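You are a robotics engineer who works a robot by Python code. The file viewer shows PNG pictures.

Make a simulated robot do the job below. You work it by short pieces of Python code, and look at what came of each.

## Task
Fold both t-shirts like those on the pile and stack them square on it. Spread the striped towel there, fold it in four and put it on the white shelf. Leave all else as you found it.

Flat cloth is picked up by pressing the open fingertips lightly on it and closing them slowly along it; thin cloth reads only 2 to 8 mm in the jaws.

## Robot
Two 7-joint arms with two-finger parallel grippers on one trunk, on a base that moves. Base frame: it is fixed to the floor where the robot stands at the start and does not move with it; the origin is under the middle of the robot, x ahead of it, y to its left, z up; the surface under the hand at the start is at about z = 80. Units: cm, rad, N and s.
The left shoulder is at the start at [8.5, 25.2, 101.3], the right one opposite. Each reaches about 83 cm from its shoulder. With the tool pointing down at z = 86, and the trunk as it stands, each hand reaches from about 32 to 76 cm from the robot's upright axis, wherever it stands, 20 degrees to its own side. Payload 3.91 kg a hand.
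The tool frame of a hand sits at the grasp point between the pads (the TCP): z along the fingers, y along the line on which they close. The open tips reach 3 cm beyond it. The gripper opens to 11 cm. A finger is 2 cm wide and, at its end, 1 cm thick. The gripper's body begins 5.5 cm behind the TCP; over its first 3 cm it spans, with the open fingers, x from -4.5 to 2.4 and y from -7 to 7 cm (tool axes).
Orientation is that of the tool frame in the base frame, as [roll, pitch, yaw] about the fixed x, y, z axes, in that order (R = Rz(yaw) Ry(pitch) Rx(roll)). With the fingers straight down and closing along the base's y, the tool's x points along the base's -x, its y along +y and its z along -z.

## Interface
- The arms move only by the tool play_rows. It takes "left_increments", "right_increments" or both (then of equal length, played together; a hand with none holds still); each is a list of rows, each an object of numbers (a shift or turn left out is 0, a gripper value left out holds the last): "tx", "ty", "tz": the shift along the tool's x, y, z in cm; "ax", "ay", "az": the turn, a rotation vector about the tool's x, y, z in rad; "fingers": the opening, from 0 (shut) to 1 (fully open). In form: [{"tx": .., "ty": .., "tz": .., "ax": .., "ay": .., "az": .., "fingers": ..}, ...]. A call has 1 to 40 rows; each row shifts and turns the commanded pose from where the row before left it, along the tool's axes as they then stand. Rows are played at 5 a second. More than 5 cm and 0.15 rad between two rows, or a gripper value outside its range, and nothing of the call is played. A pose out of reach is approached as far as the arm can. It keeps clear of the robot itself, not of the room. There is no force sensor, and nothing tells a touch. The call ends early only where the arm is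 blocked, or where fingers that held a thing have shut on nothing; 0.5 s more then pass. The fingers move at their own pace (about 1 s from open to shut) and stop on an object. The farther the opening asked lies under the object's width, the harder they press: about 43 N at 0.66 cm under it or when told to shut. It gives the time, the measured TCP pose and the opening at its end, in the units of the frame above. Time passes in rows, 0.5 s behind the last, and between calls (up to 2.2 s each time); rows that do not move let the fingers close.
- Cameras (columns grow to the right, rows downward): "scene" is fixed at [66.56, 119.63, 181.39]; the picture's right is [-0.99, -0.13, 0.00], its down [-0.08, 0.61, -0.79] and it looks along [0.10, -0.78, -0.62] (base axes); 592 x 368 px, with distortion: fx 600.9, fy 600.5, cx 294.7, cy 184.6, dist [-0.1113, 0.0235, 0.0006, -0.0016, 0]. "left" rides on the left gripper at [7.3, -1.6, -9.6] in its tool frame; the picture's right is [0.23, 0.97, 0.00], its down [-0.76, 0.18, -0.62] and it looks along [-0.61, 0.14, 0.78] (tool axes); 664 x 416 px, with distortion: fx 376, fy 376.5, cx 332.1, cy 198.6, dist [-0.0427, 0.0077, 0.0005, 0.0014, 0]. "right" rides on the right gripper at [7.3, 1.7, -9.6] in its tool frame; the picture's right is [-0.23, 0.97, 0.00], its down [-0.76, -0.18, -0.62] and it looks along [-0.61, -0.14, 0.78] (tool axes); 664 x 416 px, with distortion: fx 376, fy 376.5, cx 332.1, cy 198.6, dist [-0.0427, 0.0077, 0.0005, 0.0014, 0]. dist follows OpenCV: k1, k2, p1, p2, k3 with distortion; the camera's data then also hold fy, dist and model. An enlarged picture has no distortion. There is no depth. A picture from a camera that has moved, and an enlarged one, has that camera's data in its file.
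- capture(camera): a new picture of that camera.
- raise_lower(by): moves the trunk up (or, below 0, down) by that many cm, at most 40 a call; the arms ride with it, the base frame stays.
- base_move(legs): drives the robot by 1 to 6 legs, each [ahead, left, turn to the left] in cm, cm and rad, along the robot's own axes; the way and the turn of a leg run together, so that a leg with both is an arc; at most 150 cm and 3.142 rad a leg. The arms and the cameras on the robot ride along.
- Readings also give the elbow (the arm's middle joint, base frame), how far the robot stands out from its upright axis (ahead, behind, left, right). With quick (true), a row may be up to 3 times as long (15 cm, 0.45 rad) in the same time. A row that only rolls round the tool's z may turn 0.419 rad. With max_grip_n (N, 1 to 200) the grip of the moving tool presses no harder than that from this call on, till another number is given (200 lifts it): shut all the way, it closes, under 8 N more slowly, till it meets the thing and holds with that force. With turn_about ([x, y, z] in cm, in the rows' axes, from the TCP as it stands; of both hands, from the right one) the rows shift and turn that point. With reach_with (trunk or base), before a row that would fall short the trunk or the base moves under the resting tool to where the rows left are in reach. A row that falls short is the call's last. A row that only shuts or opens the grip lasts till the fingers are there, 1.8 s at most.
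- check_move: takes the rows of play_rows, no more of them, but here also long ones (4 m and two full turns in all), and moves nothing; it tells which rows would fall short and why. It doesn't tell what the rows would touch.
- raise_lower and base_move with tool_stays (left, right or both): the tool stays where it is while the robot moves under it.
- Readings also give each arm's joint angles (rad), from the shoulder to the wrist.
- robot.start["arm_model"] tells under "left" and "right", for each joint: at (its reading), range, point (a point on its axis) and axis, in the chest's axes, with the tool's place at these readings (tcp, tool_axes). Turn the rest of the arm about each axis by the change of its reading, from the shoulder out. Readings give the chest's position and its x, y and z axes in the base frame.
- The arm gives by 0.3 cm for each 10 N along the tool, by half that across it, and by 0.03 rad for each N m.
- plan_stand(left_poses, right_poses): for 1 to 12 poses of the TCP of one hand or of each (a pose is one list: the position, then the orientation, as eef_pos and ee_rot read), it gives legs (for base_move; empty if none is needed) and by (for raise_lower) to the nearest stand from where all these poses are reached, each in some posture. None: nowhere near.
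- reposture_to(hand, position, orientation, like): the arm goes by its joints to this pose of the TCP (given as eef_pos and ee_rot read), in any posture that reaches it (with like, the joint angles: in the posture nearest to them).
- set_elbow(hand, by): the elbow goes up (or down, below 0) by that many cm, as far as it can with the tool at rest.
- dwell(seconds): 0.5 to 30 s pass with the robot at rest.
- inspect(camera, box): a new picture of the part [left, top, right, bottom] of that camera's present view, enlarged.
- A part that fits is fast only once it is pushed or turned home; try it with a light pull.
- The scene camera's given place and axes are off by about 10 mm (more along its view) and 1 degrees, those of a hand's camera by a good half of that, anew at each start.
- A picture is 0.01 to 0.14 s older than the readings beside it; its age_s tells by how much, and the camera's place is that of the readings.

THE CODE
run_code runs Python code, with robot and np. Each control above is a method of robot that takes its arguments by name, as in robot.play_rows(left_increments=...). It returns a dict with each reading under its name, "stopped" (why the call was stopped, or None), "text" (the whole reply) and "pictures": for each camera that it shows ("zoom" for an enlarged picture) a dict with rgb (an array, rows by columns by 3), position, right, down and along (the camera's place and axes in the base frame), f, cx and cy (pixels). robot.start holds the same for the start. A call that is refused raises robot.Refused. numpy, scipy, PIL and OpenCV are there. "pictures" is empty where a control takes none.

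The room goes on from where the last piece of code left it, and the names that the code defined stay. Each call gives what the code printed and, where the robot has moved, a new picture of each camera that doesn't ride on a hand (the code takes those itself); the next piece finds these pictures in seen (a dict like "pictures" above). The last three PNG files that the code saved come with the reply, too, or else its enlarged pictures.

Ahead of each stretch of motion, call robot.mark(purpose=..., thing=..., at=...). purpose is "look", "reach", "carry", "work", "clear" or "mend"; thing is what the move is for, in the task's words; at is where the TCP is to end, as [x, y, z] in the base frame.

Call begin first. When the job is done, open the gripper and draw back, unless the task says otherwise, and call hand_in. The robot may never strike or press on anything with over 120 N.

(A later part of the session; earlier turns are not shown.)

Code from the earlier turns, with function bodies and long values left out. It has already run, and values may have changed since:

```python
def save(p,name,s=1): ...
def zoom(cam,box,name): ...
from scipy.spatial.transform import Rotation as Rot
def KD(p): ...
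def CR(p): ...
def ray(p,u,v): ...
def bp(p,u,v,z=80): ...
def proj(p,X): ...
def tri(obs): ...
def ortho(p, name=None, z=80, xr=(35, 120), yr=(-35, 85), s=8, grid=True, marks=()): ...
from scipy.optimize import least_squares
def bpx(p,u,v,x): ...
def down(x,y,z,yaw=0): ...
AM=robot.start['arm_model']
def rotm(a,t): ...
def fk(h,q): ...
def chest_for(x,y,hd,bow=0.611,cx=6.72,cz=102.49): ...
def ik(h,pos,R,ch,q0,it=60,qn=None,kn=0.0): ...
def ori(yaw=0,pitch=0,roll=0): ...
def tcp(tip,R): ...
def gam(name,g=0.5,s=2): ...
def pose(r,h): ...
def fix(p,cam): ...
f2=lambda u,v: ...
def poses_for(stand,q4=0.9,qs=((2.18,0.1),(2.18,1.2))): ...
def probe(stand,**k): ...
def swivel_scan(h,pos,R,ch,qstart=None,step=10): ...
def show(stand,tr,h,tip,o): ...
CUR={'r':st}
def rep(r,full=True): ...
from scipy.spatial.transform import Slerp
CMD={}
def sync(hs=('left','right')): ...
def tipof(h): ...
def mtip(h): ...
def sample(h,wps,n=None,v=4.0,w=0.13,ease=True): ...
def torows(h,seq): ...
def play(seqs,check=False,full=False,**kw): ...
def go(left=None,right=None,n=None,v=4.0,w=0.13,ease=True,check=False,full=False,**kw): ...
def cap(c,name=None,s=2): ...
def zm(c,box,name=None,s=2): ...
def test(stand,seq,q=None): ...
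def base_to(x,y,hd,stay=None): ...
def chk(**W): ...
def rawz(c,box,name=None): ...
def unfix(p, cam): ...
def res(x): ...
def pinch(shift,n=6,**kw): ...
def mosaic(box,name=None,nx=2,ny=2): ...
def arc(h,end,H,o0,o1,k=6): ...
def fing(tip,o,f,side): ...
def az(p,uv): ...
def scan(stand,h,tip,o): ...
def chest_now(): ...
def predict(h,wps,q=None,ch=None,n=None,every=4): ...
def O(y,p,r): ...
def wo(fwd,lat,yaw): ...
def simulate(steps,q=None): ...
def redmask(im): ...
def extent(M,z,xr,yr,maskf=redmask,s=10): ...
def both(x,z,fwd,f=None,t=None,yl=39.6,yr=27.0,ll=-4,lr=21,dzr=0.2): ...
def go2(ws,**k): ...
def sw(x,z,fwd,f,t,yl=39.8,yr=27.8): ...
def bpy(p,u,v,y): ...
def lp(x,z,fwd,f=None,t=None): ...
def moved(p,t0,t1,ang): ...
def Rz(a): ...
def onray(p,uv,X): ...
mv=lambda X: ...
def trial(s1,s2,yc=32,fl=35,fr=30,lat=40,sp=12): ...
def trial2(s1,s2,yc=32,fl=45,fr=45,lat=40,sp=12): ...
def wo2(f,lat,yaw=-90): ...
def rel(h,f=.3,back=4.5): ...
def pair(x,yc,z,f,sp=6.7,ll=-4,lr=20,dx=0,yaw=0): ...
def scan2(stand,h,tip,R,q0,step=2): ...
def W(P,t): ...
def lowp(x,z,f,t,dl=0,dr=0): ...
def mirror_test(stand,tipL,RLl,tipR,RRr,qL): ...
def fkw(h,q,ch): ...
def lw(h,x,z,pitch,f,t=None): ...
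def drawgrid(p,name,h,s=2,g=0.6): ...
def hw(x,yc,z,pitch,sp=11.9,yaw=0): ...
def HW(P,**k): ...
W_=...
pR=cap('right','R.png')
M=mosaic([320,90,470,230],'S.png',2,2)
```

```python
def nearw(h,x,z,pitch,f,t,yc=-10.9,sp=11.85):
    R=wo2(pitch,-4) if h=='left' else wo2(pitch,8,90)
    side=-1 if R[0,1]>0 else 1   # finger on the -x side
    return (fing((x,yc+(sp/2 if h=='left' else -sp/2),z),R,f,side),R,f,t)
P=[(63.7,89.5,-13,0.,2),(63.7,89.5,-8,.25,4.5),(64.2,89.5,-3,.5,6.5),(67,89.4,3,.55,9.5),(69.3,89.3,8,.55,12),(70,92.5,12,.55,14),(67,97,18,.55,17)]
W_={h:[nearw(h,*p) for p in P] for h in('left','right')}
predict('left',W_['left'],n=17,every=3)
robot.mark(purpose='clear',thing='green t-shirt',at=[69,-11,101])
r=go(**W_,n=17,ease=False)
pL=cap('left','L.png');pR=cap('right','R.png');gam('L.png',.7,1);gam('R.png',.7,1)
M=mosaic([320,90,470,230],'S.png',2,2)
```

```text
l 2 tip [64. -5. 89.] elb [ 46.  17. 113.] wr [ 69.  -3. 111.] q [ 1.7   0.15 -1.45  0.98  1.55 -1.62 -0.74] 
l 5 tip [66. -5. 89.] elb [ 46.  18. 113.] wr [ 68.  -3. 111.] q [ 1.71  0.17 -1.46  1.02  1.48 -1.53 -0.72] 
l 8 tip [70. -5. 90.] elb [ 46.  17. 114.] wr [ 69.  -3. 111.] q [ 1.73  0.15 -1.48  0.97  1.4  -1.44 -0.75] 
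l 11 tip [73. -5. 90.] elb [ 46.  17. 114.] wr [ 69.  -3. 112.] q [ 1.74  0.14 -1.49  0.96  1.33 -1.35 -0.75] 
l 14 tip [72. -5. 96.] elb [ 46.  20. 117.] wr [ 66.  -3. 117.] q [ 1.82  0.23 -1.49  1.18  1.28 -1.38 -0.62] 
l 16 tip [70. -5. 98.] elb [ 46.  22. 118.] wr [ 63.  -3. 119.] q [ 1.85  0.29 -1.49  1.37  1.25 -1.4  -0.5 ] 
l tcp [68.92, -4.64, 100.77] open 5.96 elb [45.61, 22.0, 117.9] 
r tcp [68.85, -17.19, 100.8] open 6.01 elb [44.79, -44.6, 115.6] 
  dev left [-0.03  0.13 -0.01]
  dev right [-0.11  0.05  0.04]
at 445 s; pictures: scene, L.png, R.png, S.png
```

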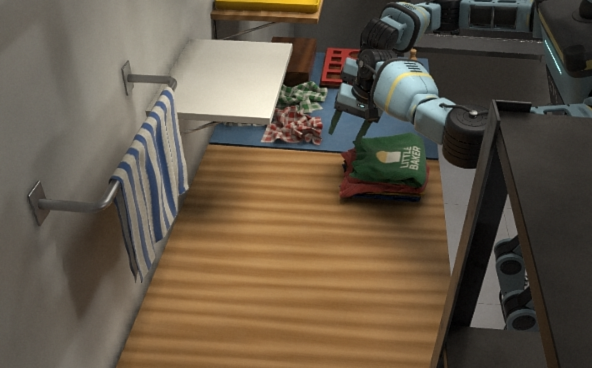

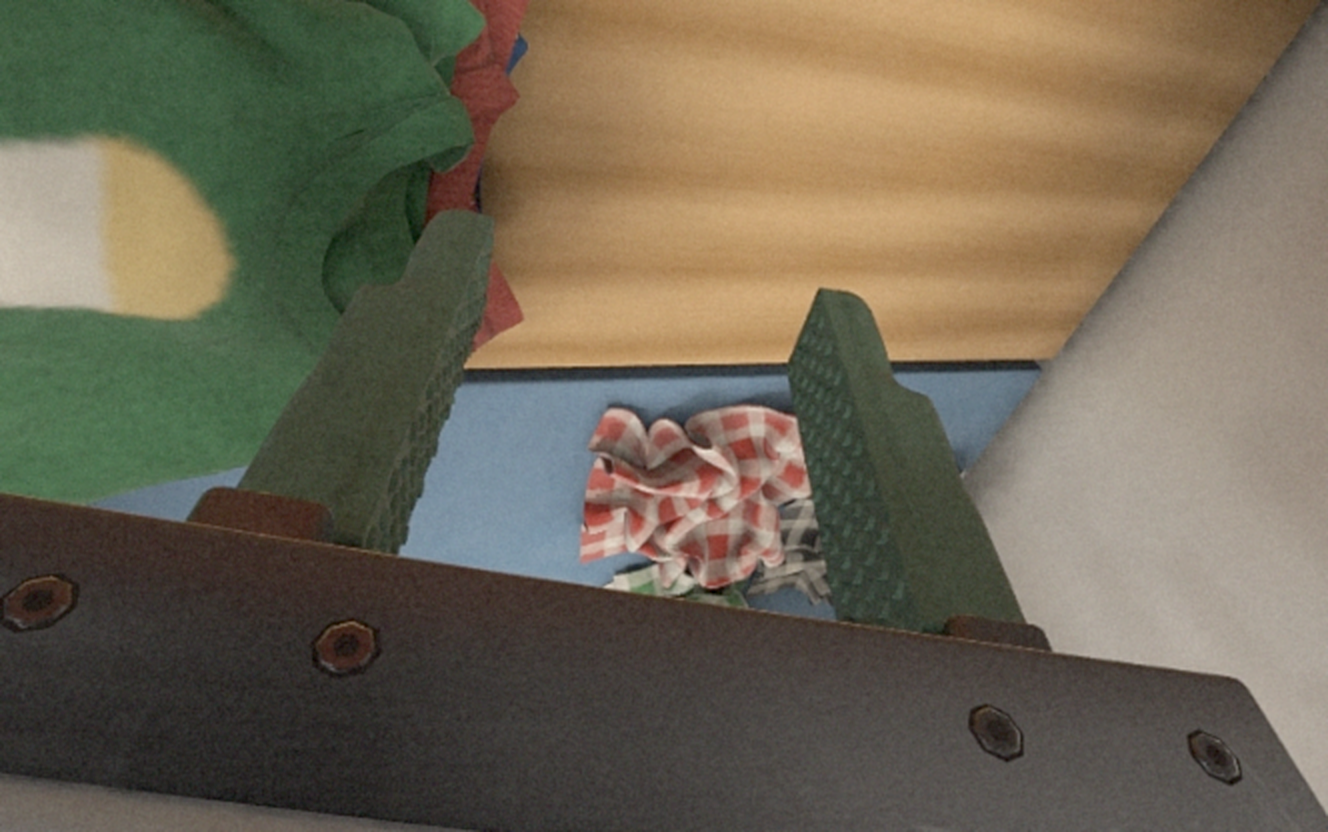

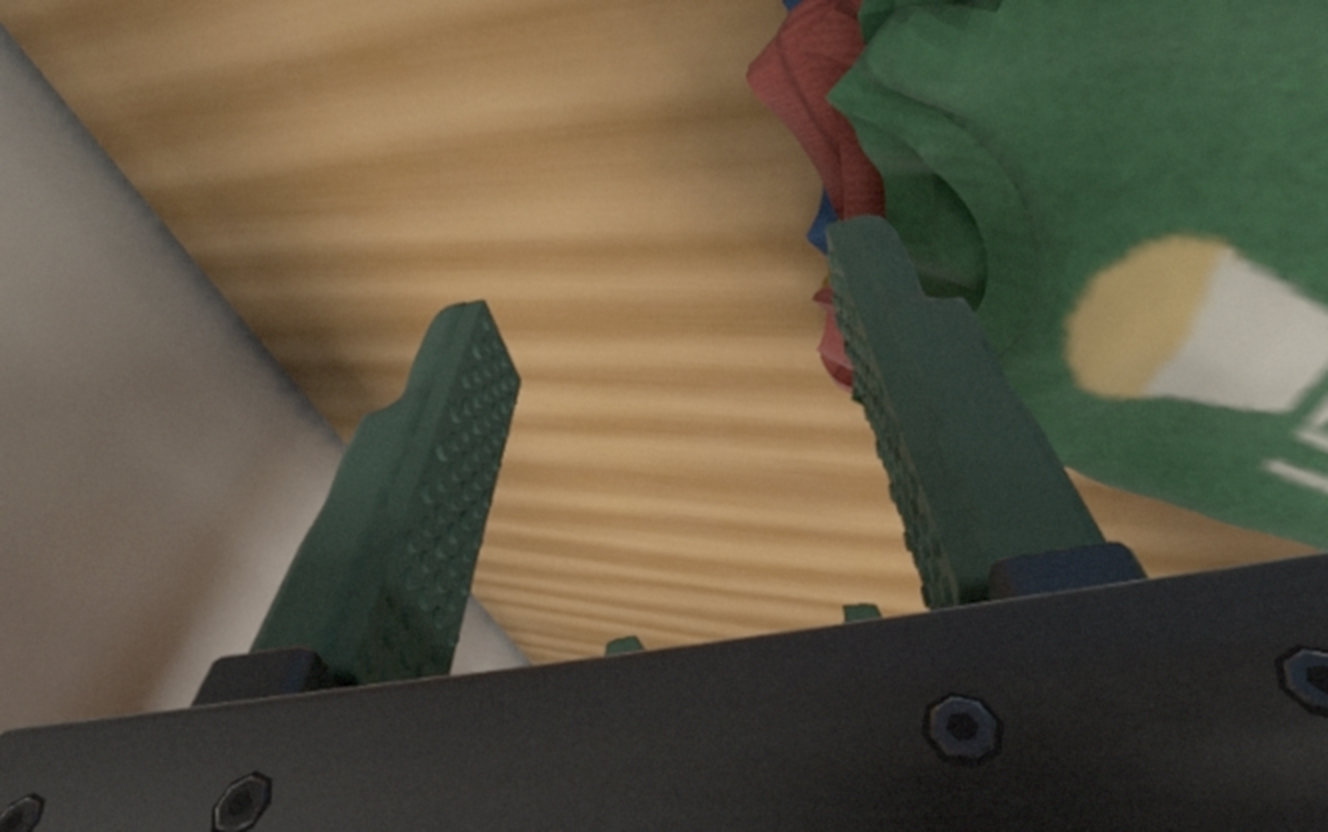

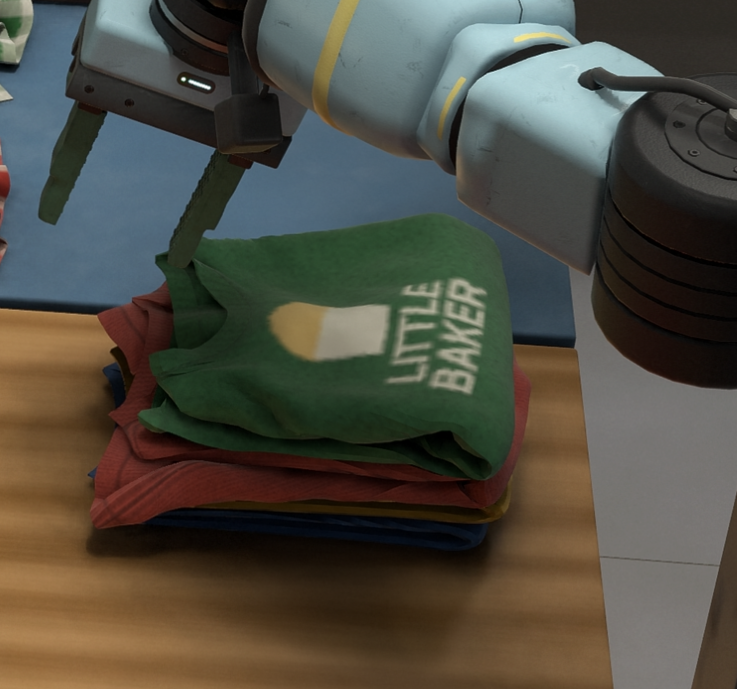

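```python
for u,v,z in ((490,478,86.5),(512,380,88.5),(495,240,89.5),(440,213,90),(300,230,89.5),(200,237,88.5),(157,258,88),(150,365,88),(138,418,87),(240,452,86.5),(330,333,90)):
    print(u,v,bp(M,u,v,z).round(1))
print(tri([(pL,*f2(232,262)),(pR,*f2(1066,325)),(M,269,325)]))
print(tri([(pR,*f2(829,97)),(M,157,258)]))
print(tri([(pL,*f2(484,20)),(M,138,418)]))
MT=mosaic([15,60,215,300],'T.png',3,3)
```

```text
490 478 [49.6 -1.5 86.5]
512 380 [48.5 -7.5 88.5]
495 240 [ 49.  -19.4  89.5]
440 213 [ 52.1 -21.   90. ]
300 230 [ 59.9 -18.9  89.5]
200 237 [ 65.5 -19.   88.5]
157 258 [ 67.8 -17.3  88. ]
150 365 [67.7 -7.1 88. ]
138 418 [68.1 -3.6 87. ]
240 452 [62.6 -2.  86.5]
330 333 [58.3 -8.5 90. ]
(array([61.49, -9.48, 90.02]), [0.4416153900425322, 0.15017916089431668, 0.4205721663193673])
(array([ 67.84, -16.02,  88.88]), [0.02799036384593423, 0.02799036384596957])
(array([68.05, -4.08, 86.62]), [0.0333233092437383, 0.03332330924371019])
at 445 s; pictures: T.png
```

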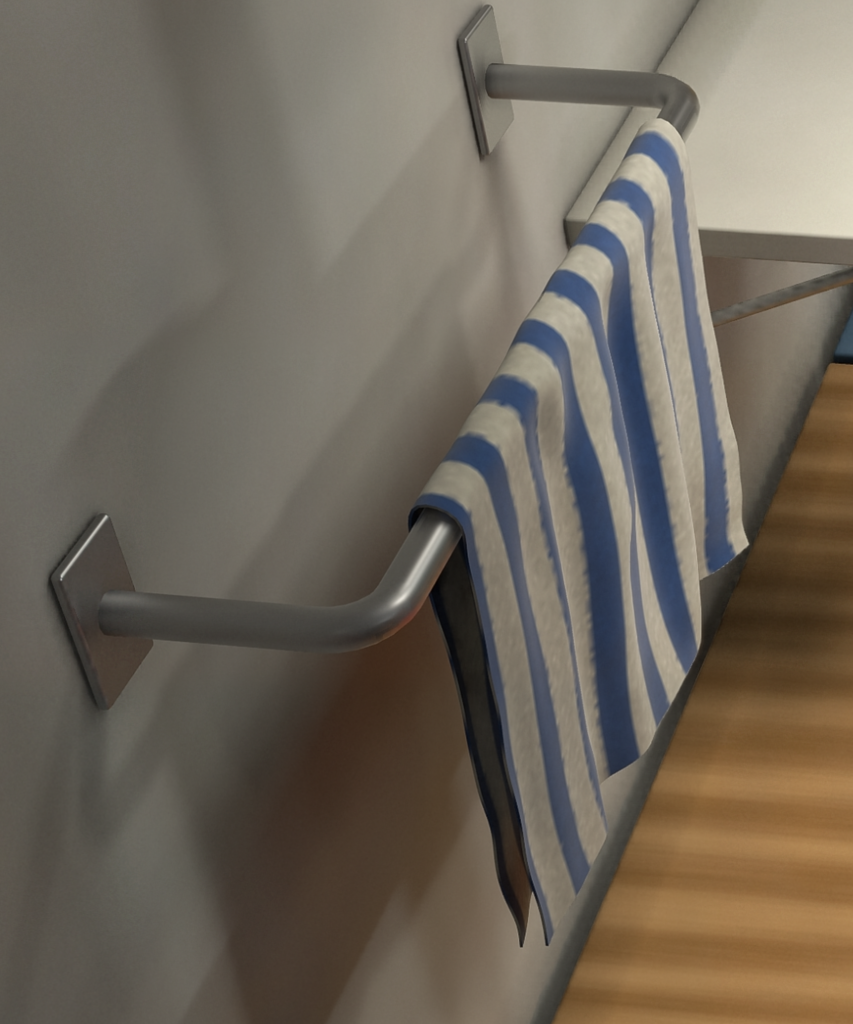

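```python
def RT(h,pitch,yaw=0,lat=0):
    return Rz(yaw)@(wo2(pitch,lat) if h=='left' else wo2(pitch,lat,90))
print(RT('left',130),RT('right',130,20))
def sim2(steps,q=None):
    """steps: (stand(x,y,hd,trunk 0..18) or None,{hand:(tip,R)} or 'ride')"""
    q=dict(q or {h:np.array(CUR['r'][h+'_joint angles']) for h in('left','right')})
    b=CUR['r']['robot x, y, heading'];sd=np.array([b[0],b[1],np.degrees(b[2]),CUR['r']['chest position'][2]-102.49]);cur={h:(tipof(h),CMD[h][1]) for h in q}
    def ch(b):
        s=b[3]/17.54;return chest_for(b[0],b[1],np.radians(b[2]),bow=.611+(.3575-.611)*s,cx=6.72+(2.65-6.72)*s,cz=102.49+b[3])
    for sd2,T in steps:
        sd2=sd if sd2 is None else np.array(sd2,float)
        for h in q:
            if T=='ride':
                p,R,pts=fkw(h,q[h],ch(sd2));cur[h]=(p+3*R[:,2],R);print(sd2,h[0],'ride tip',cur[h][0].round(0),'elb',pts[3].round(0),'wr',pts[5].round(0));continue
            t0,Ra=cur[h];t1,Rb=T.get(h,cur[h]);t1=np.array(t1,float);sl=Slerp([0,1],Rot.from_matrix([Ra,Rb]));E=[];em=0
            for s in np.linspace(0,1,9)[1:]:
                b=sd+(sd2-sd)*s;R=sl(s).as_matrix();q[h],e,pts=ik(h,tcp(t0+(t1-t0)*s,R),R,ch(b),q[h]);E.append(pts[3]);em=max(em,e)
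            cur[h]=(t1,Rb);E=np.array(E)
            print(sd2,h[0],t1,'elb',E[-1].round(0),'max',E.max(0).round(0)[:2],'wr',pts[5].round(0),'q',q[h],'ERR %.1f'%em if em>.3 else '')
        sd=sd2
    return q
for st in ((33,25,0,18),(32,24,0,8),(30,24,0,0)):
    pre={'left':((68,16,101),RT('left',100)),'right':((68,-6,101),RT('right',100,15))}
    q=sim2([(None,pre),(st[:3]+(18,),'ride'),(st,{}),(None,{'left':((98,52,102),RT('left',130)),'right':((98.5,28,102),RT('right',125,15))}),(None,{'left':((101,52,106),RT('left',130)),'right':((101,29,106),RT('right',125,15))})])
    print()
```

```text
[[ 0.   -0.64  0.77]
 [ 1.    0.    0.  ]
 [-0.    0.77  0.64]] [[ 0.34  0.6   0.72]
 [-0.94  0.22  0.26]
 [-0.   -0.77  0.64]]
[  8.78 -10.07   0.06  17.96] l [ 68.  16. 101.] elb [ 33.  40. 110.] max [45. 40.] wr [46. 16. 97.] q [ 1.5   0.95 -1.79  1.98 -0.81 -1.27  0.48] 
[  8.78 -10.07   0.06  17.96] r [ 68.  -6. 101.] elb [ 43. -41. 105.] max [ 45. -41.] wr [ 47. -12.  97.] q [ 1.49  0.26 -1.75  1.69 -0.71 -1.31  0.29] 
[33. 25.  0. 18.] l ride tip [ 92.  51. 101.] elb [ 57.  76. 110.] wr [71. 51. 97.]
[33. 25.  0. 18.] r ride tip [ 92.  29. 101.] elb [ 67.  -6. 105.] wr [71. 23. 97.]
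[33. 25.  0. 18.] l [ 92.24  51.01 101.07] elb [ 57.  76. 110.] max [57. 76.] wr [71. 51. 97.] q [ 1.5   0.95 -1.79  1.98 -0.81 -1.27  0.48] 
[33. 25.  0. 18.] r [ 92.22  29.01 101.07] elb [ 67.  -6. 105.] max [67. -6.] wr [71. 23. 97.] q [ 1.49  0.26 -1.75  1.69 -0.71 -1.31  0.29] 
[33. 25.  0. 18.] l [ 98.  52. 102.] elb [ 62.  68. 105.] max [62. 75.] wr [81. 52. 88.] q [ 1.41  0.66 -1.77  1.32 -1.3  -1.48  0.92] 
[33. 25.  0. 18.] r [ 98.5  28.  102. ] elb [ 67.   0. 104.] max [67.  0.] wr [81. 23. 89.] q [ 1.45  0.08 -1.82  1.07 -1.19 -1.35  0.8 ] 
[33. 25.  0. 18.] l [101.  52. 106.] elb [ 63.  68. 107.] max [63. 68.] wr [84. 52. 92.] q [ 1.49  0.65 -1.75  1.31 -1.26 -1.39  0.92] 
[33. 25.  0. 18.] r [101.  29. 106.] elb [ 68.   1. 106.] max [68.  1.] wr [84. 24. 93.] q [ 1.51  0.05 -1.79  1.04 -1.15 -1.27  0.79] 

[  8.78 -10.07   0.06  17.96] l [ 68.  16. 101.] elb [ 33.  40. 110.] max [45. 40.] wr [46. 16. 97.] q [ 1.5   0.95 -1.79  1.98 -0.81 -1.27  0.48] 
[  8.78 -10.07   0.06  17.96] r [ 68.  -6. 101.] elb [ 43. -41. 105.] max [ 45. -41.] wr [ 47. -12.  97.] q [ 1.49  0.26 -1.75  1.69 -0.71 -1.31  0.29] 
[32. 24.  0. 18.] l ride tip [ 91.  50. 101.] elb [ 56.  75. 110.] wr [70. 50. 97.]
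[32. 24.  0. 18.] r ride tip [ 91.  28. 101.] elb [ 66.  -7. 105.] wr [70. 22. 97.]
[32. 24.  0.  8.] l [ 91.24  50.01 101.07] elb [ 56.  77. 104.] max [56. 77.] wr [70. 50. 97.] q [ 1.76  1.08 -1.65  2.24 -0.59 -1.25  0.25] 
[32. 24.  0.  8.] r [ 91.22  28.01 101.07] elb [69. -8. 99.] max [69. -7.] wr [70. 22. 97.] q [ 1.73  0.31 -1.6   1.93 -0.53 -1.38  0.05] 
[32. 24.  0.  8.] l [ 98.  52. 102.] elb [ 61.  72. 100.] max [61. 77.] wr [81. 52. 88.] q [ 1.65  0.84 -1.65  1.65 -1.24 -1.34  0.74] 
[32. 24.  0.  8.] r [ 98.5  28.  102. ] elb [70. -4. 97.] max [70. -4.] wr [81. 23. 89.] q [ 1.7   0.18 -1.68  1.39 -1.09 -1.27  0.53] 
[32. 24.  0.  8.] l [101.  52. 106.] elb [ 62.  71. 101.] max [62. 72.] wr [84. 52. 92.] q [ 1.73  0.82 -1.62  1.6  -1.18 -1.24  0.73] 
[32. 24.  0.  8.] r [101.  29. 106.] elb [70. -3. 99.] max [70. -3.] wr [84. 24. 93.] q [ 1.77  0.14 -1.64  1.33 -1.04 -1.19  0.53] 

[  8.78 -10.07   0.06  17.96] l [ 68.  16. 101.] elb [ 33.  40. 110.] max [45. 40.] wr [46. 16. 97.] q [ 1.5   0.95 -1.79  1.98 -0.81 -1.27  0.48] 
[  8.78 -10.07   0.06  17.96] r [ 68.  -6. 101.] elb [ 43. -41. 105.] max [ 45. -41.] wr [ 47. -12.  97.] q [ 1.49  0.26 -1.75  1.69 -0.71 -1.31  0.29] 
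[30. 24.  0. 18.] l ride tip [ 89.  50. 101.] elb [ 54.  75. 110.] wr [68. 50. 97.]
[30. 24.  0. 18.] r ride tip [ 89.  28. 101.] elb [ 64.  -7. 105.] wr [68. 22. 97.]
[30. 24.  0.  0.] l [ 89.24  50.01 101.07] elb [55. 78. 98.] max [55. 78.] wr [68. 50. 97.] q [ 1.99  1.14 -1.51  2.38 -0.33 -1.25  0.08] 
[30. 24.  0.  0.] r [ 89.22  28.01 101.07] elb [70. -8. 93.] max [70. -8.] wr [68. 22. 97.] q [ 1.93  0.3  -1.46  2.05 -0.36 -1.44 -0.12] 
[30. 24.  0.  0.] l [ 98.  52. 102.] elb [60. 74. 94.] max [60. 78.] wr [81. 52. 88.] q [ 1.84  0.91 -1.52  1.78 -1.13 -1.2   0.6 ] 
[30. 24.  0.  0.] r [ 98.5  28.  102. ] elb [70. -5. 92.] max [70. -5.] wr [81. 23. 89.] q [ 1.89  0.22 -1.54  1.51 -0.99 -1.17  0.37] 
[30. 24.  0.  0.] l [101.  52. 106.] elb [61. 73. 95.] max [61. 73.] wr [84. 52. 92.] q [ 1.92  0.87 -1.49  1.7  -1.07 -1.1   0.6 ] 
[30. 24.  0.  0.] r [101.  29. 106.] elb [71. -4. 94.] max [71. -4.] wr [84. 24. 93.] q [ 1.96  0.17 -1.5   1.42 -0.92 -1.1   0.37]
at 445 s; pictures: none, as the robot has not moved
```

```python
def chh(b):
    s=b[3]/17.54;return chest_for(b[0],b[1],np.radians(b[2]),bow=.611+(.3575-.611)*s,cx=6.72+(2.65-6.72)*s,cz=102.49+b[3])
qL=np.array([1.41,0.66,-1.77,1.32,-1.3,-1.48,0.92]);qR=np.array([1.51,0.05,-1.79,1.04,-1.15,-1.27,0.79])
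for st in ((33,22,0,18),(33,16,0,18),(32,18,8,18)):
    print(st)
    for h,tip,R,q in (('left',(98,51.5,106),RT('left',120),qL),('right',(101,29,106),RT('right',120,20),qR)):
        for s,E,qq in swivel_scan(h,tcp(tip,R),R,chh(st),q,step=15):
            if s<35:print('  ',h[0],s,E.round(0),qq)
```

```text
(33, 22, 0, 18)
   l -80 [49. 52. 89.] [ 0.61  0.16 -0.03  1.62 -2.81 -0.23  1.39]
   l -65 [49. 57. 90.] [ 0.63  0.33 -0.22  1.62 -2.14 -0.35  0.87]
   l -50 [50. 62. 93.] [ 0.7   0.5  -0.43  1.62 -1.8  -0.53  0.69]
   l -35 [52. 66. 96.] [ 0.81  0.66 -0.68  1.62 -1.59 -0.72  0.64]
   l -20 [ 54.  69. 100.] [ 0.99  0.78 -0.99  1.62 -1.43 -0.92  0.66]
   l -5 [ 57.  70. 105.] [ 1.24  0.85 -1.36  1.62 -1.28 -1.11  0.71]
   l 10 [ 59.  70. 110.] [ 1.51  0.85 -1.75  1.62 -1.14 -1.29  0.78]
   l 20 [ 61.  70. 113.] [ 1.68  0.81 -2.01  1.62 -1.03 -1.41  0.84]
   r -80 [57.  5. 94.] [ 0.94 -0.21 -0.57  1.08 -2.48 -0.47  0.99]
   r -65 [60.  2. 95.] [ 1.02 -0.11 -0.79  1.08 -2.1  -0.58  0.8 ]
   r -50 [62.  0. 97.] [ 1.13 -0.03 -1.01  1.08 -1.81 -0.71  0.72]
   r -35 [ 64.  -1. 100.] [ 1.24  0.03 -1.24  1.08 -1.57 -0.85  0.69]
   r -20 [ 66.  -2. 103.] [ 1.37  0.06 -1.47  1.08 -1.36 -0.99  0.71]
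   r -5 [ 68.  -2. 106.] [ 1.5   0.05 -1.7   1.08 -1.16 -1.12  0.76]
   r 10 [ 69.  -1. 109.] [ 1.62  0.02 -1.94  1.08 -0.97 -1.24  0.83]
   r 20 [ 70.  -0. 111.] [ 1.7  -0.01 -2.09  1.08 -0.84 -1.32  0.89]
(33, 16, 0, 18)
   l -80 [49. 48. 89.] [ 0.61  0.29 -0.    1.58 -2.81 -0.26  1.53]
   l -65 [48. 53. 90.] [ 0.61  0.37 -0.08  1.57 -2.51 -0.3   1.3 ]
   l -50 [49. 58. 93.] [ 0.65  0.54 -0.29  1.57 -2.02 -0.45  0.96]
   l -35 [50. 62. 96.] [ 0.74  0.7  -0.53  1.57 -1.74 -0.63  0.84]
   l -20 [ 51.  65. 101.] [ 0.9   0.84 -0.84  1.57 -1.55 -0.82  0.82]
   l -5 [ 54.  66. 105.] [ 1.14  0.94 -1.22  1.57 -1.38 -1.01  0.85]
   l 10 [ 56.  67. 110.] [ 1.44  0.96 -1.66  1.57 -1.23 -1.2   0.9 ]
   l 20 [ 58.  66. 113.] [ 1.64  0.93 -1.95  1.57 -1.13 -1.31  0.96]
   r -80 [59.  3. 98.] [ 1.04 -0.34 -0.62  0.84 -2.46 -0.6   0.96]
   r -65 [61.  2. 98.] [ 1.11 -0.26 -0.84  0.84 -2.12 -0.68  0.83]
   r -50 [ 62.   0. 100.] [ 1.2  -0.2  -1.06  0.84 -1.84 -0.78  0.77]
   r -35 [ 64.  -1. 101.] [ 1.29 -0.16 -1.28  0.84 -1.59 -0.89  0.75]
   r -20 [ 66.  -1. 104.] [ 1.39 -0.14 -1.51  0.84 -1.36 -1.    0.76]
   r -5 [ 67.  -1. 106.] [ 1.5  -0.15 -1.73  0.84 -1.14 -1.11  0.8 ]
   r 10 [ 68.  -1. 109.] [ 1.6  -0.18 -1.96  0.84 -0.93 -1.21  0.86]
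   r 20 [ 68.   0. 110.] [ 1.66 -0.21 -2.11  0.84 -0.79 -1.26  0.91]
(32, 18, 8, 18)
   l -80 [48. 49. 91.] [ 0.78  0.18 -0.2   1.4  -2.81 -0.31  1.49]
   l -65 [48. 54. 92.] [ 0.81  0.28 -0.32  1.4  -2.45 -0.36  1.23]
   l -50 [49. 58. 94.] [ 0.88  0.42 -0.55  1.4  -2.02 -0.49  0.97]
   l -35 [50. 62. 97.] [ 1.    0.55 -0.81  1.4  -1.74 -0.66  0.87]
   l -20 [ 51.  64. 101.] [ 1.16  0.64 -1.11  1.4  -1.53 -0.83  0.85]
   l -5 [ 53.  66. 105.] [ 1.35  0.69 -1.44  1.4  -1.35 -1.01  0.88]
   l 10 [ 56.  66. 109.] [ 1.56  0.68 -1.78  1.4  -1.18 -1.17  0.94]
   l 20 [ 57.  65. 112.] [ 1.69  0.65 -2.    1.4  -1.07 -1.28  0.99]
   r -80 [59.  3. 94.] [ 0.94 -0.17 -0.52  1.11 -2.36 -0.51  0.83]
   r -65 [61.  1. 95.] [ 1.01 -0.06 -0.74  1.11 -2.01 -0.62  0.68]
   r -50 [64. -2. 97.] [ 1.11  0.03 -0.96  1.11 -1.74 -0.76  0.61]
   r -35 [66. -3. 99.] [ 1.23  0.09 -1.2   1.11 -1.51 -0.9   0.6 ]
   r -20 [ 68.  -4. 102.] [ 1.36  0.13 -1.44  1.11 -1.31 -1.04  0.63]
   r -5 [ 70.  -3. 106.] [ 1.49  0.13 -1.68  1.11 -1.11 -1.18  0.69]
   r 10 [ 71.  -2. 109.] [ 1.62  0.1  -1.92  1.11 -0.92 -1.3   0.77]
   r 20 [ 72.  -1. 111.] [ 1.7   0.06 -2.08  1.11 -0.79 -1.37  0.83]
at 445 s; pictures: none, as the robot has not moved
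```

```python
ch=chest_now();qn=np.array(CUR['r']['left_joint angles'])
RLp=RT('left',118,-3);tipLp=np.array([67.5,20.5,104.5])
def ik_elb(h,tip,R,ch,E,q0):
    c,C=ch;rg=np.array(AM[h]['range']);pos=tcp(tip,R)
    def f(q):
        p,Rt,pts,_=fk(h,q)
        return np.r_[C@p+c-pos,30*Rot.from_matrix(C@Rt@R.T).as_rotvec(),0.05*(C@pts[3]+c-E)]
    return least_squares(f,q0,bounds=(rg[:,0]+.05,rg[:,1]-.05)).x
qt=ik_elb('left',tipLp,RLp,ch,np.array([22,20.5,88]),np.array([.55,.15,-.05,1.7,0,.3,-1.4]));print(qt)
for s in np.linspace(0,1,9):
    p,R,pts=fkw('left',qn+(qt-qn)*s,ch);print(round(s,2),'tip',(p+3*R[:,2]).round(0),'z',R[:,2],'elb',pts[3].round(0),'wr',pts[5].round(0))
qq={'left':qt,'right':np.array(CUR['r']['right_joint angles'])}
predict('right',[((64,-4.5,106),RT('right',92,12),.45)],n=14)
```

```text
[ 0.41  0.15  0.06  1.82 -0.24  0.18 -1.15]
0.0 tip [70. -5. 98.] z [ 0.31 -0.07 -0.95] elb [ 46.  22. 118.] wr [ 63.  -3. 119.]
0.12 tip [ 71. -12.  98.] z [ 0.42 -0.34 -0.84] elb [ 45.  22. 113.] wr [ 62.  -4. 117.]
0.25 tip [ 72. -16. 100.] z [ 0.53 -0.55 -0.64] elb [ 43.  21. 107.] wr [ 60.  -4. 115.]
0.38 tip [ 74. -16. 104.] z [ 0.65 -0.65 -0.39] elb [ 41.  21. 103.] wr [ 60.  -2. 112.]
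0.5 tip [ 76. -13. 107.] z [ 0.76 -0.63 -0.14] elb [38. 21. 98.] wr [ 59.   1. 110.]
0.62 tip [ 77.  -6. 108.] z [ 0.86 -0.51  0.09] elb [34. 20. 94.] wr [ 58.   5. 106.]
0.75 tip [ 76.   3. 108.] z [ 0.91 -0.33  0.26] elb [29. 20. 91.] wr [ 56.  10. 103.]
0.88 tip [ 73.  12. 107.] z [ 0.91 -0.16  0.38] elb [24. 20. 89.] wr [53. 16. 98.]
1.0 tip [ 68.  21. 105.] z [ 0.88 -0.05  0.47] elb [18. 20. 87.] wr [48. 22. 94.]
r 3 tip [ 68. -14. 100.] elb [ 44. -46. 115.] wr [ 55. -17. 117.] q [ 1.76  0.41 -1.45  1.73  0.87 -1.33 -0.28] 
r 7 tip [ 66. -10. 103.] elb [ 45. -44. 114.] wr [ 47. -14. 113.] q [ 1.73  0.37 -1.57  1.94  0.31 -1.39 -0.  ] 
r 11 tip [ 65.  -6. 105.] elb [ 45. -41. 112.] wr [ 43. -10. 107.] q [ 1.68  0.26 -1.73  1.94 -0.19 -1.51  0.13] 
r 13 tip [ 64.  -4. 106.] elb [ 45. -39. 111.] wr [ 42.  -9. 105.] q [ 1.67  0.21 -1.78  1.91 -0.36 -1.55  0.16]
at 445 s; pictures: none, as the robot has not moved
```

```python
robot.mark(purpose='reach',thing='striped towel',at=[86,40,105])
WL=[((68,6,101),RT('left',45,0,-2),.45),((65,20.5,104),RT('left',88,-2),.35)]
WR=[((68,-13,102),RT('right',45,4,4),.45),((63,-5,106),RT('right',92,12),.35)]
predict('left',WL,n=14)
r=go(left=WL,right=WR,n=14,full=True)
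r=robot.set_elbow(hand='left',by=-26);rep(r);sync(('left',))
```

```text
l 3 tip [ 69.   2. 100.] elb [ 42.  31. 118.] wr [ 56.   3. 118.] q [ 1.87  0.59 -1.56  1.8   0.95 -1.31 -0.3 ] 
l 7 tip [ 67.  11. 102.] elb [ 35.  40. 117.] wr [ 48.  12. 114.] q [ 1.79  0.92 -1.62  2.14  0.4  -1.2  -0.1 ] 
l 11 tip [ 66.  18. 104.] elb [ 28.  44. 115.] wr [ 44.  19. 107.] q [ 1.6   1.16 -1.65  2.23 -0.26 -1.06  0.15] 
l 13 tip [ 65.  20. 104.] elb [ 26.  45. 114.] wr [ 43.  21. 105.] q [ 1.53  1.22 -1.65  2.21 -0.51 -1.03  0.3 ] 
l tcp [61.93, 20.69, 104.13] open 3.85 elb [25.91, 45.41, 113.9] q [1.513, 1.222, -1.635, 2.215, -0.517, -1.028, 0.291]
r tcp [60.02, -5.64, 105.94] open 3.89 elb [45.2, -39.51, 111.61] q [1.693, 0.216, -1.808, 1.95, -0.349, -1.587, 0.171]
t 448.5 base [8.78, -10.08, 0.001] chest [11.14, -10.1, 120.37] [0.9399, 0.0015, -0.3414] out [57.0, 28.0, 62.0, 36.0] [-45.5, 6.0]
l tcp [61.92, 20.69, 104.09] open 3.85 elb [17.1, 28.61, 89.39] q [0.386, 0.419, -0.03, 2.213, 0.052, -0.691, -1.19]
r tcp [60.01, -5.61, 105.91] open 3.89 elb [45.2, -39.51, 111.61] q [1.691, 0.216, -1.808, 1.95, -0.347, -1.585, 0.171]
t 451.5 base [8.78, -10.07, 0.001] chest [11.13, -10.11, 120.39] [0.9401, 0.0015, -0.3409] out [57.0, 28.0, 46.0, 36.0] [-45.5, 6.0]
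at 452 s; pictures: scene
```

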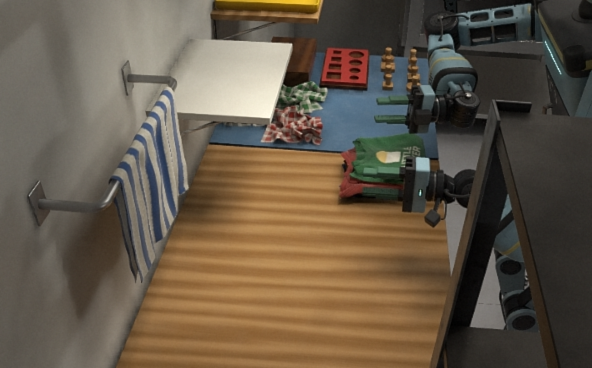

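```python
r=robot.set_elbow(hand='left',by=-1.7);rep(r);sync(('left',))
pL0=cap('left','L.png');pR0=cap('right','R.png');gam('L.png',.7,1);gam('R.png',.7,1)
```

```text
l tcp [61.94, 20.72, 104.1] open 3.85 elb [17.19, 24.62, 87.98] q [0.386, 0.284, 0.047, 2.211, 0.159, -0.703, -1.41]
r tcp [60.01, -5.59, 105.91] open 3.89 elb [45.2, -39.51, 111.61] q [1.691, 0.216, -1.81, 1.948, -0.349, -1.585, 0.173]
t 452.4 base [8.78, -10.07, 0.001] chest [11.12, -10.09, 120.42] [0.9403, 0.0014, -0.3402] out [57.0, 28.0, 42.0, 36.0] [-45.5, 6.0]
at 452 s; pictures: scene, L.png, R.png
```

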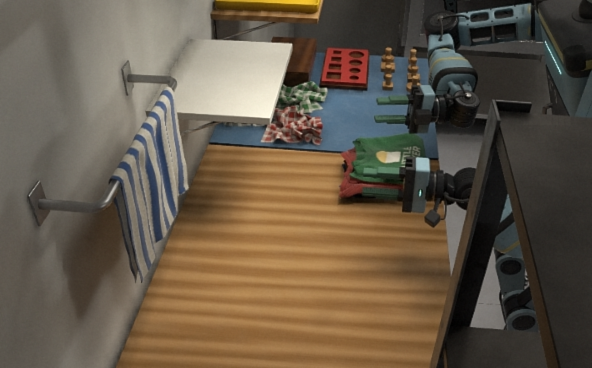

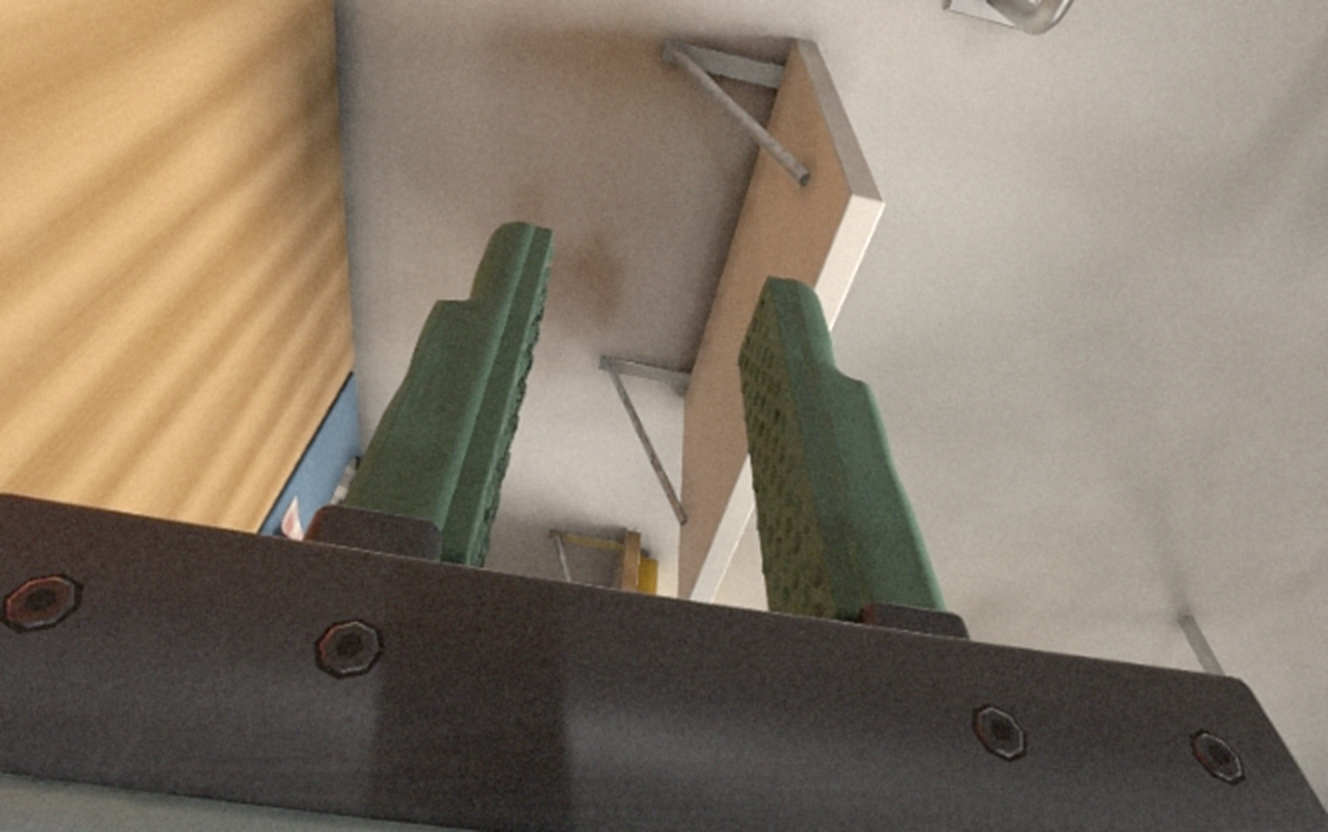

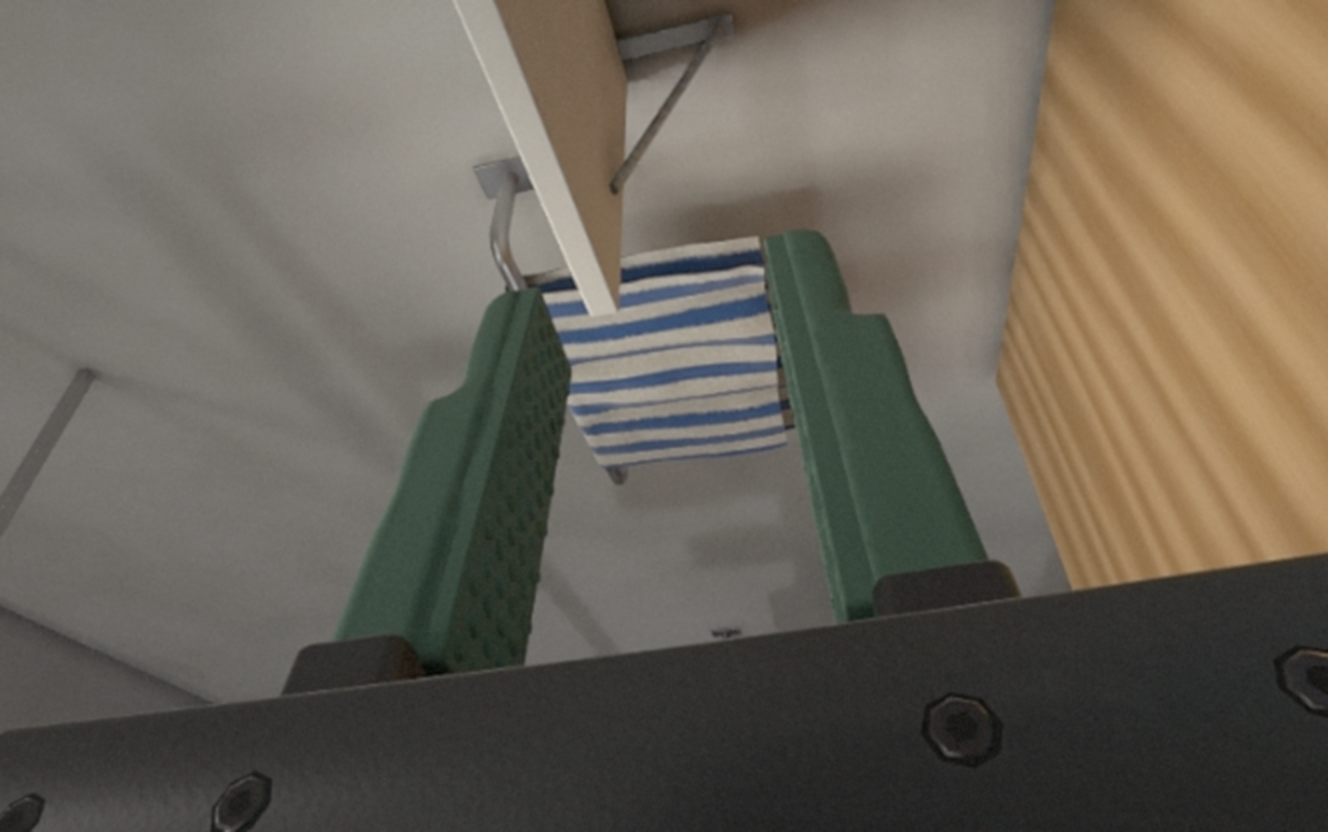

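```python
zR0=zm('right',[320,90,430,160],'Z0.png',2);gam('Z0.png',.7,1)
r=robot.base_move(legs=[[4.5,14.5,0],[19.4,14.0,-0.001]]);rep(r);sync()
if r.get('stopped'):print(r['text'])
pL1=cap('left','L.png');pR1=cap('right','R.png');gam('L.png',.7,1);gam('R.png',.7,1)
print(tipof('left'),tipof('right'))
```

```text
l tcp [86.17, 48.38, 104.02] open 3.85 elb [41.49, 52.59, 87.99] q [0.389, 0.288, 0.045, 2.211, 0.159, -0.71, -1.408]
r tcp [84.08, 22.06, 105.91] open 3.89 elb [69.0, -11.79, 111.61] q [1.691, 0.216, -1.808, 1.948, -0.351, -1.585, 0.175]
t 456.1 base [32.43, 17.72, -0.003] chest [35.15, 17.92, 120.44] [0.9402, -0.0046, -0.3406] out [57.0, 28.0, 42.0, 36.0] [-45.5, 6.0]
[ 89.17  48.25 103.91] [ 87.02  22.67 106.01]
at 456 s; pictures: scene, Z0.png, L.png, R.png
```

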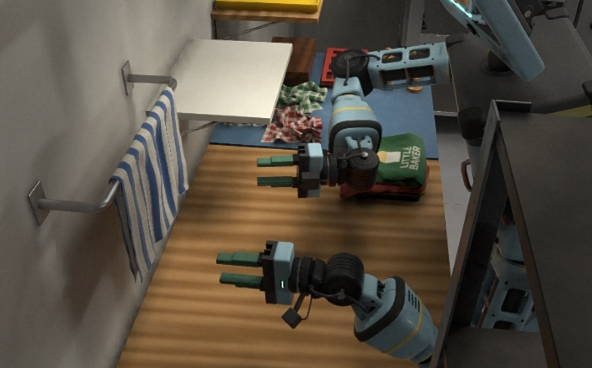

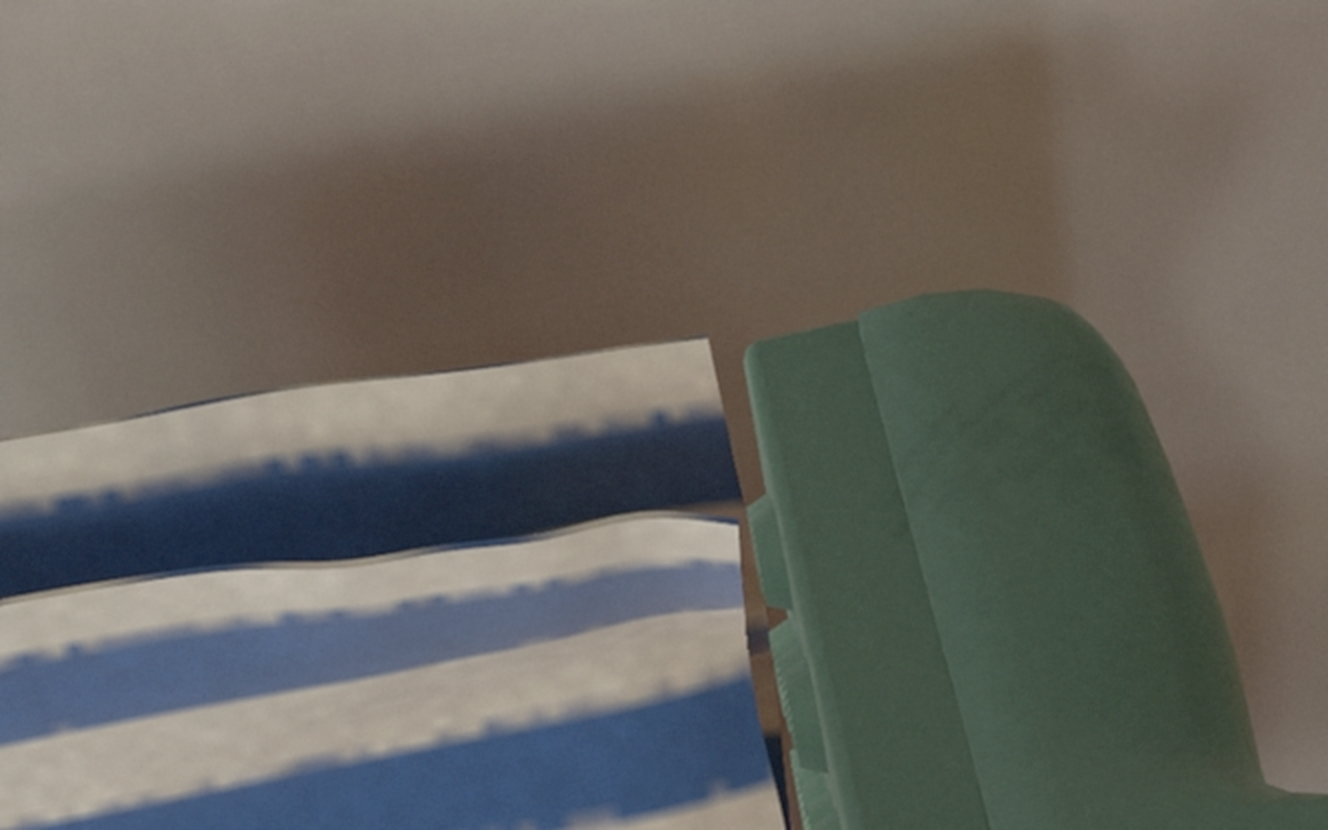

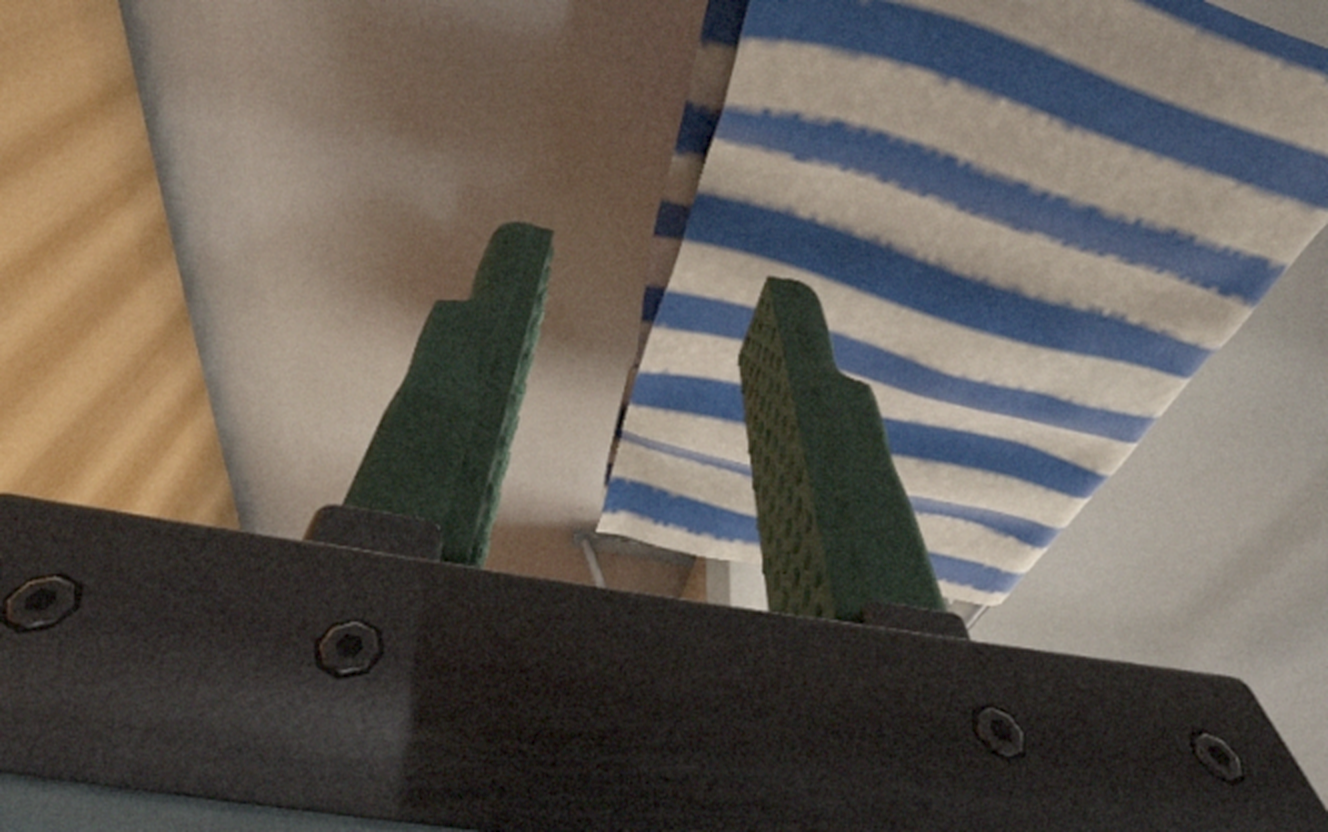

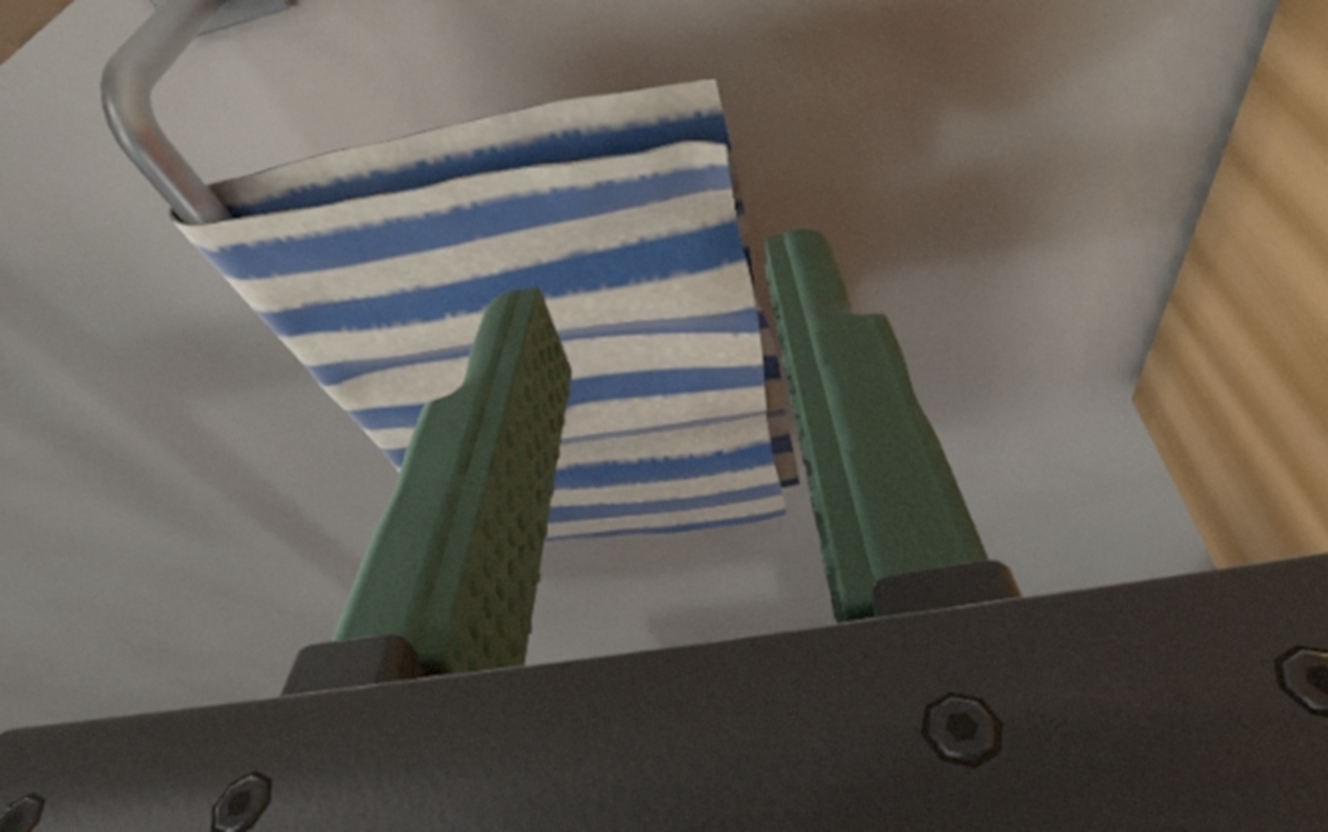

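```python
print('FR',tri([(pR1,*f2(727,146)),(pL1,*f2(597,530))]),tri([(pR1,*f2(727,146)),(MT,748,543)]),tri([(pR1,*f2(727,146)),(zR0,*f2(738,523))]))
print('BR',tri([(pR1,*f2(716,80)),(zR0,*f2(708,338))]))
print('FL',tri([(pR1,*f2(785,513)),(MT,547,945)]),'BL',tri([(pR1,*f2(798,484)),(MT,522,946)]))
zL1=zm('left',[270,130,380,290],'ZL.png',2);zR1=zm('right',[320,20,420,270],'ZR.png',2);gam('ZL.png',.7,1);gam('ZR.png',.7,1)
```

```text
FR (array([ 99.64,  27.73, 105.07]), [0.3112761032580518, 0.31127610325804206]) (array([ 99.94,  27.93, 104.73]), [0.05276680347052079, 0.05276680347053757]) (array([101.58,  28.91, 104.77]), [0.07061699904963713, 0.07061699904963573])
BR (array([104.32,  27.72, 104.81]), [0.07998916397090883, 0.07998916397091234])
FL (array([100.98,  54.69, 105.43]), [0.1721306781707864, 0.1721306781707868]) BL (array([102.46,  53.94, 104.36]), [0.18895315493168297, 0.18895315493167084])
at 456 s; pictures: ZL.png, ZR.png
```

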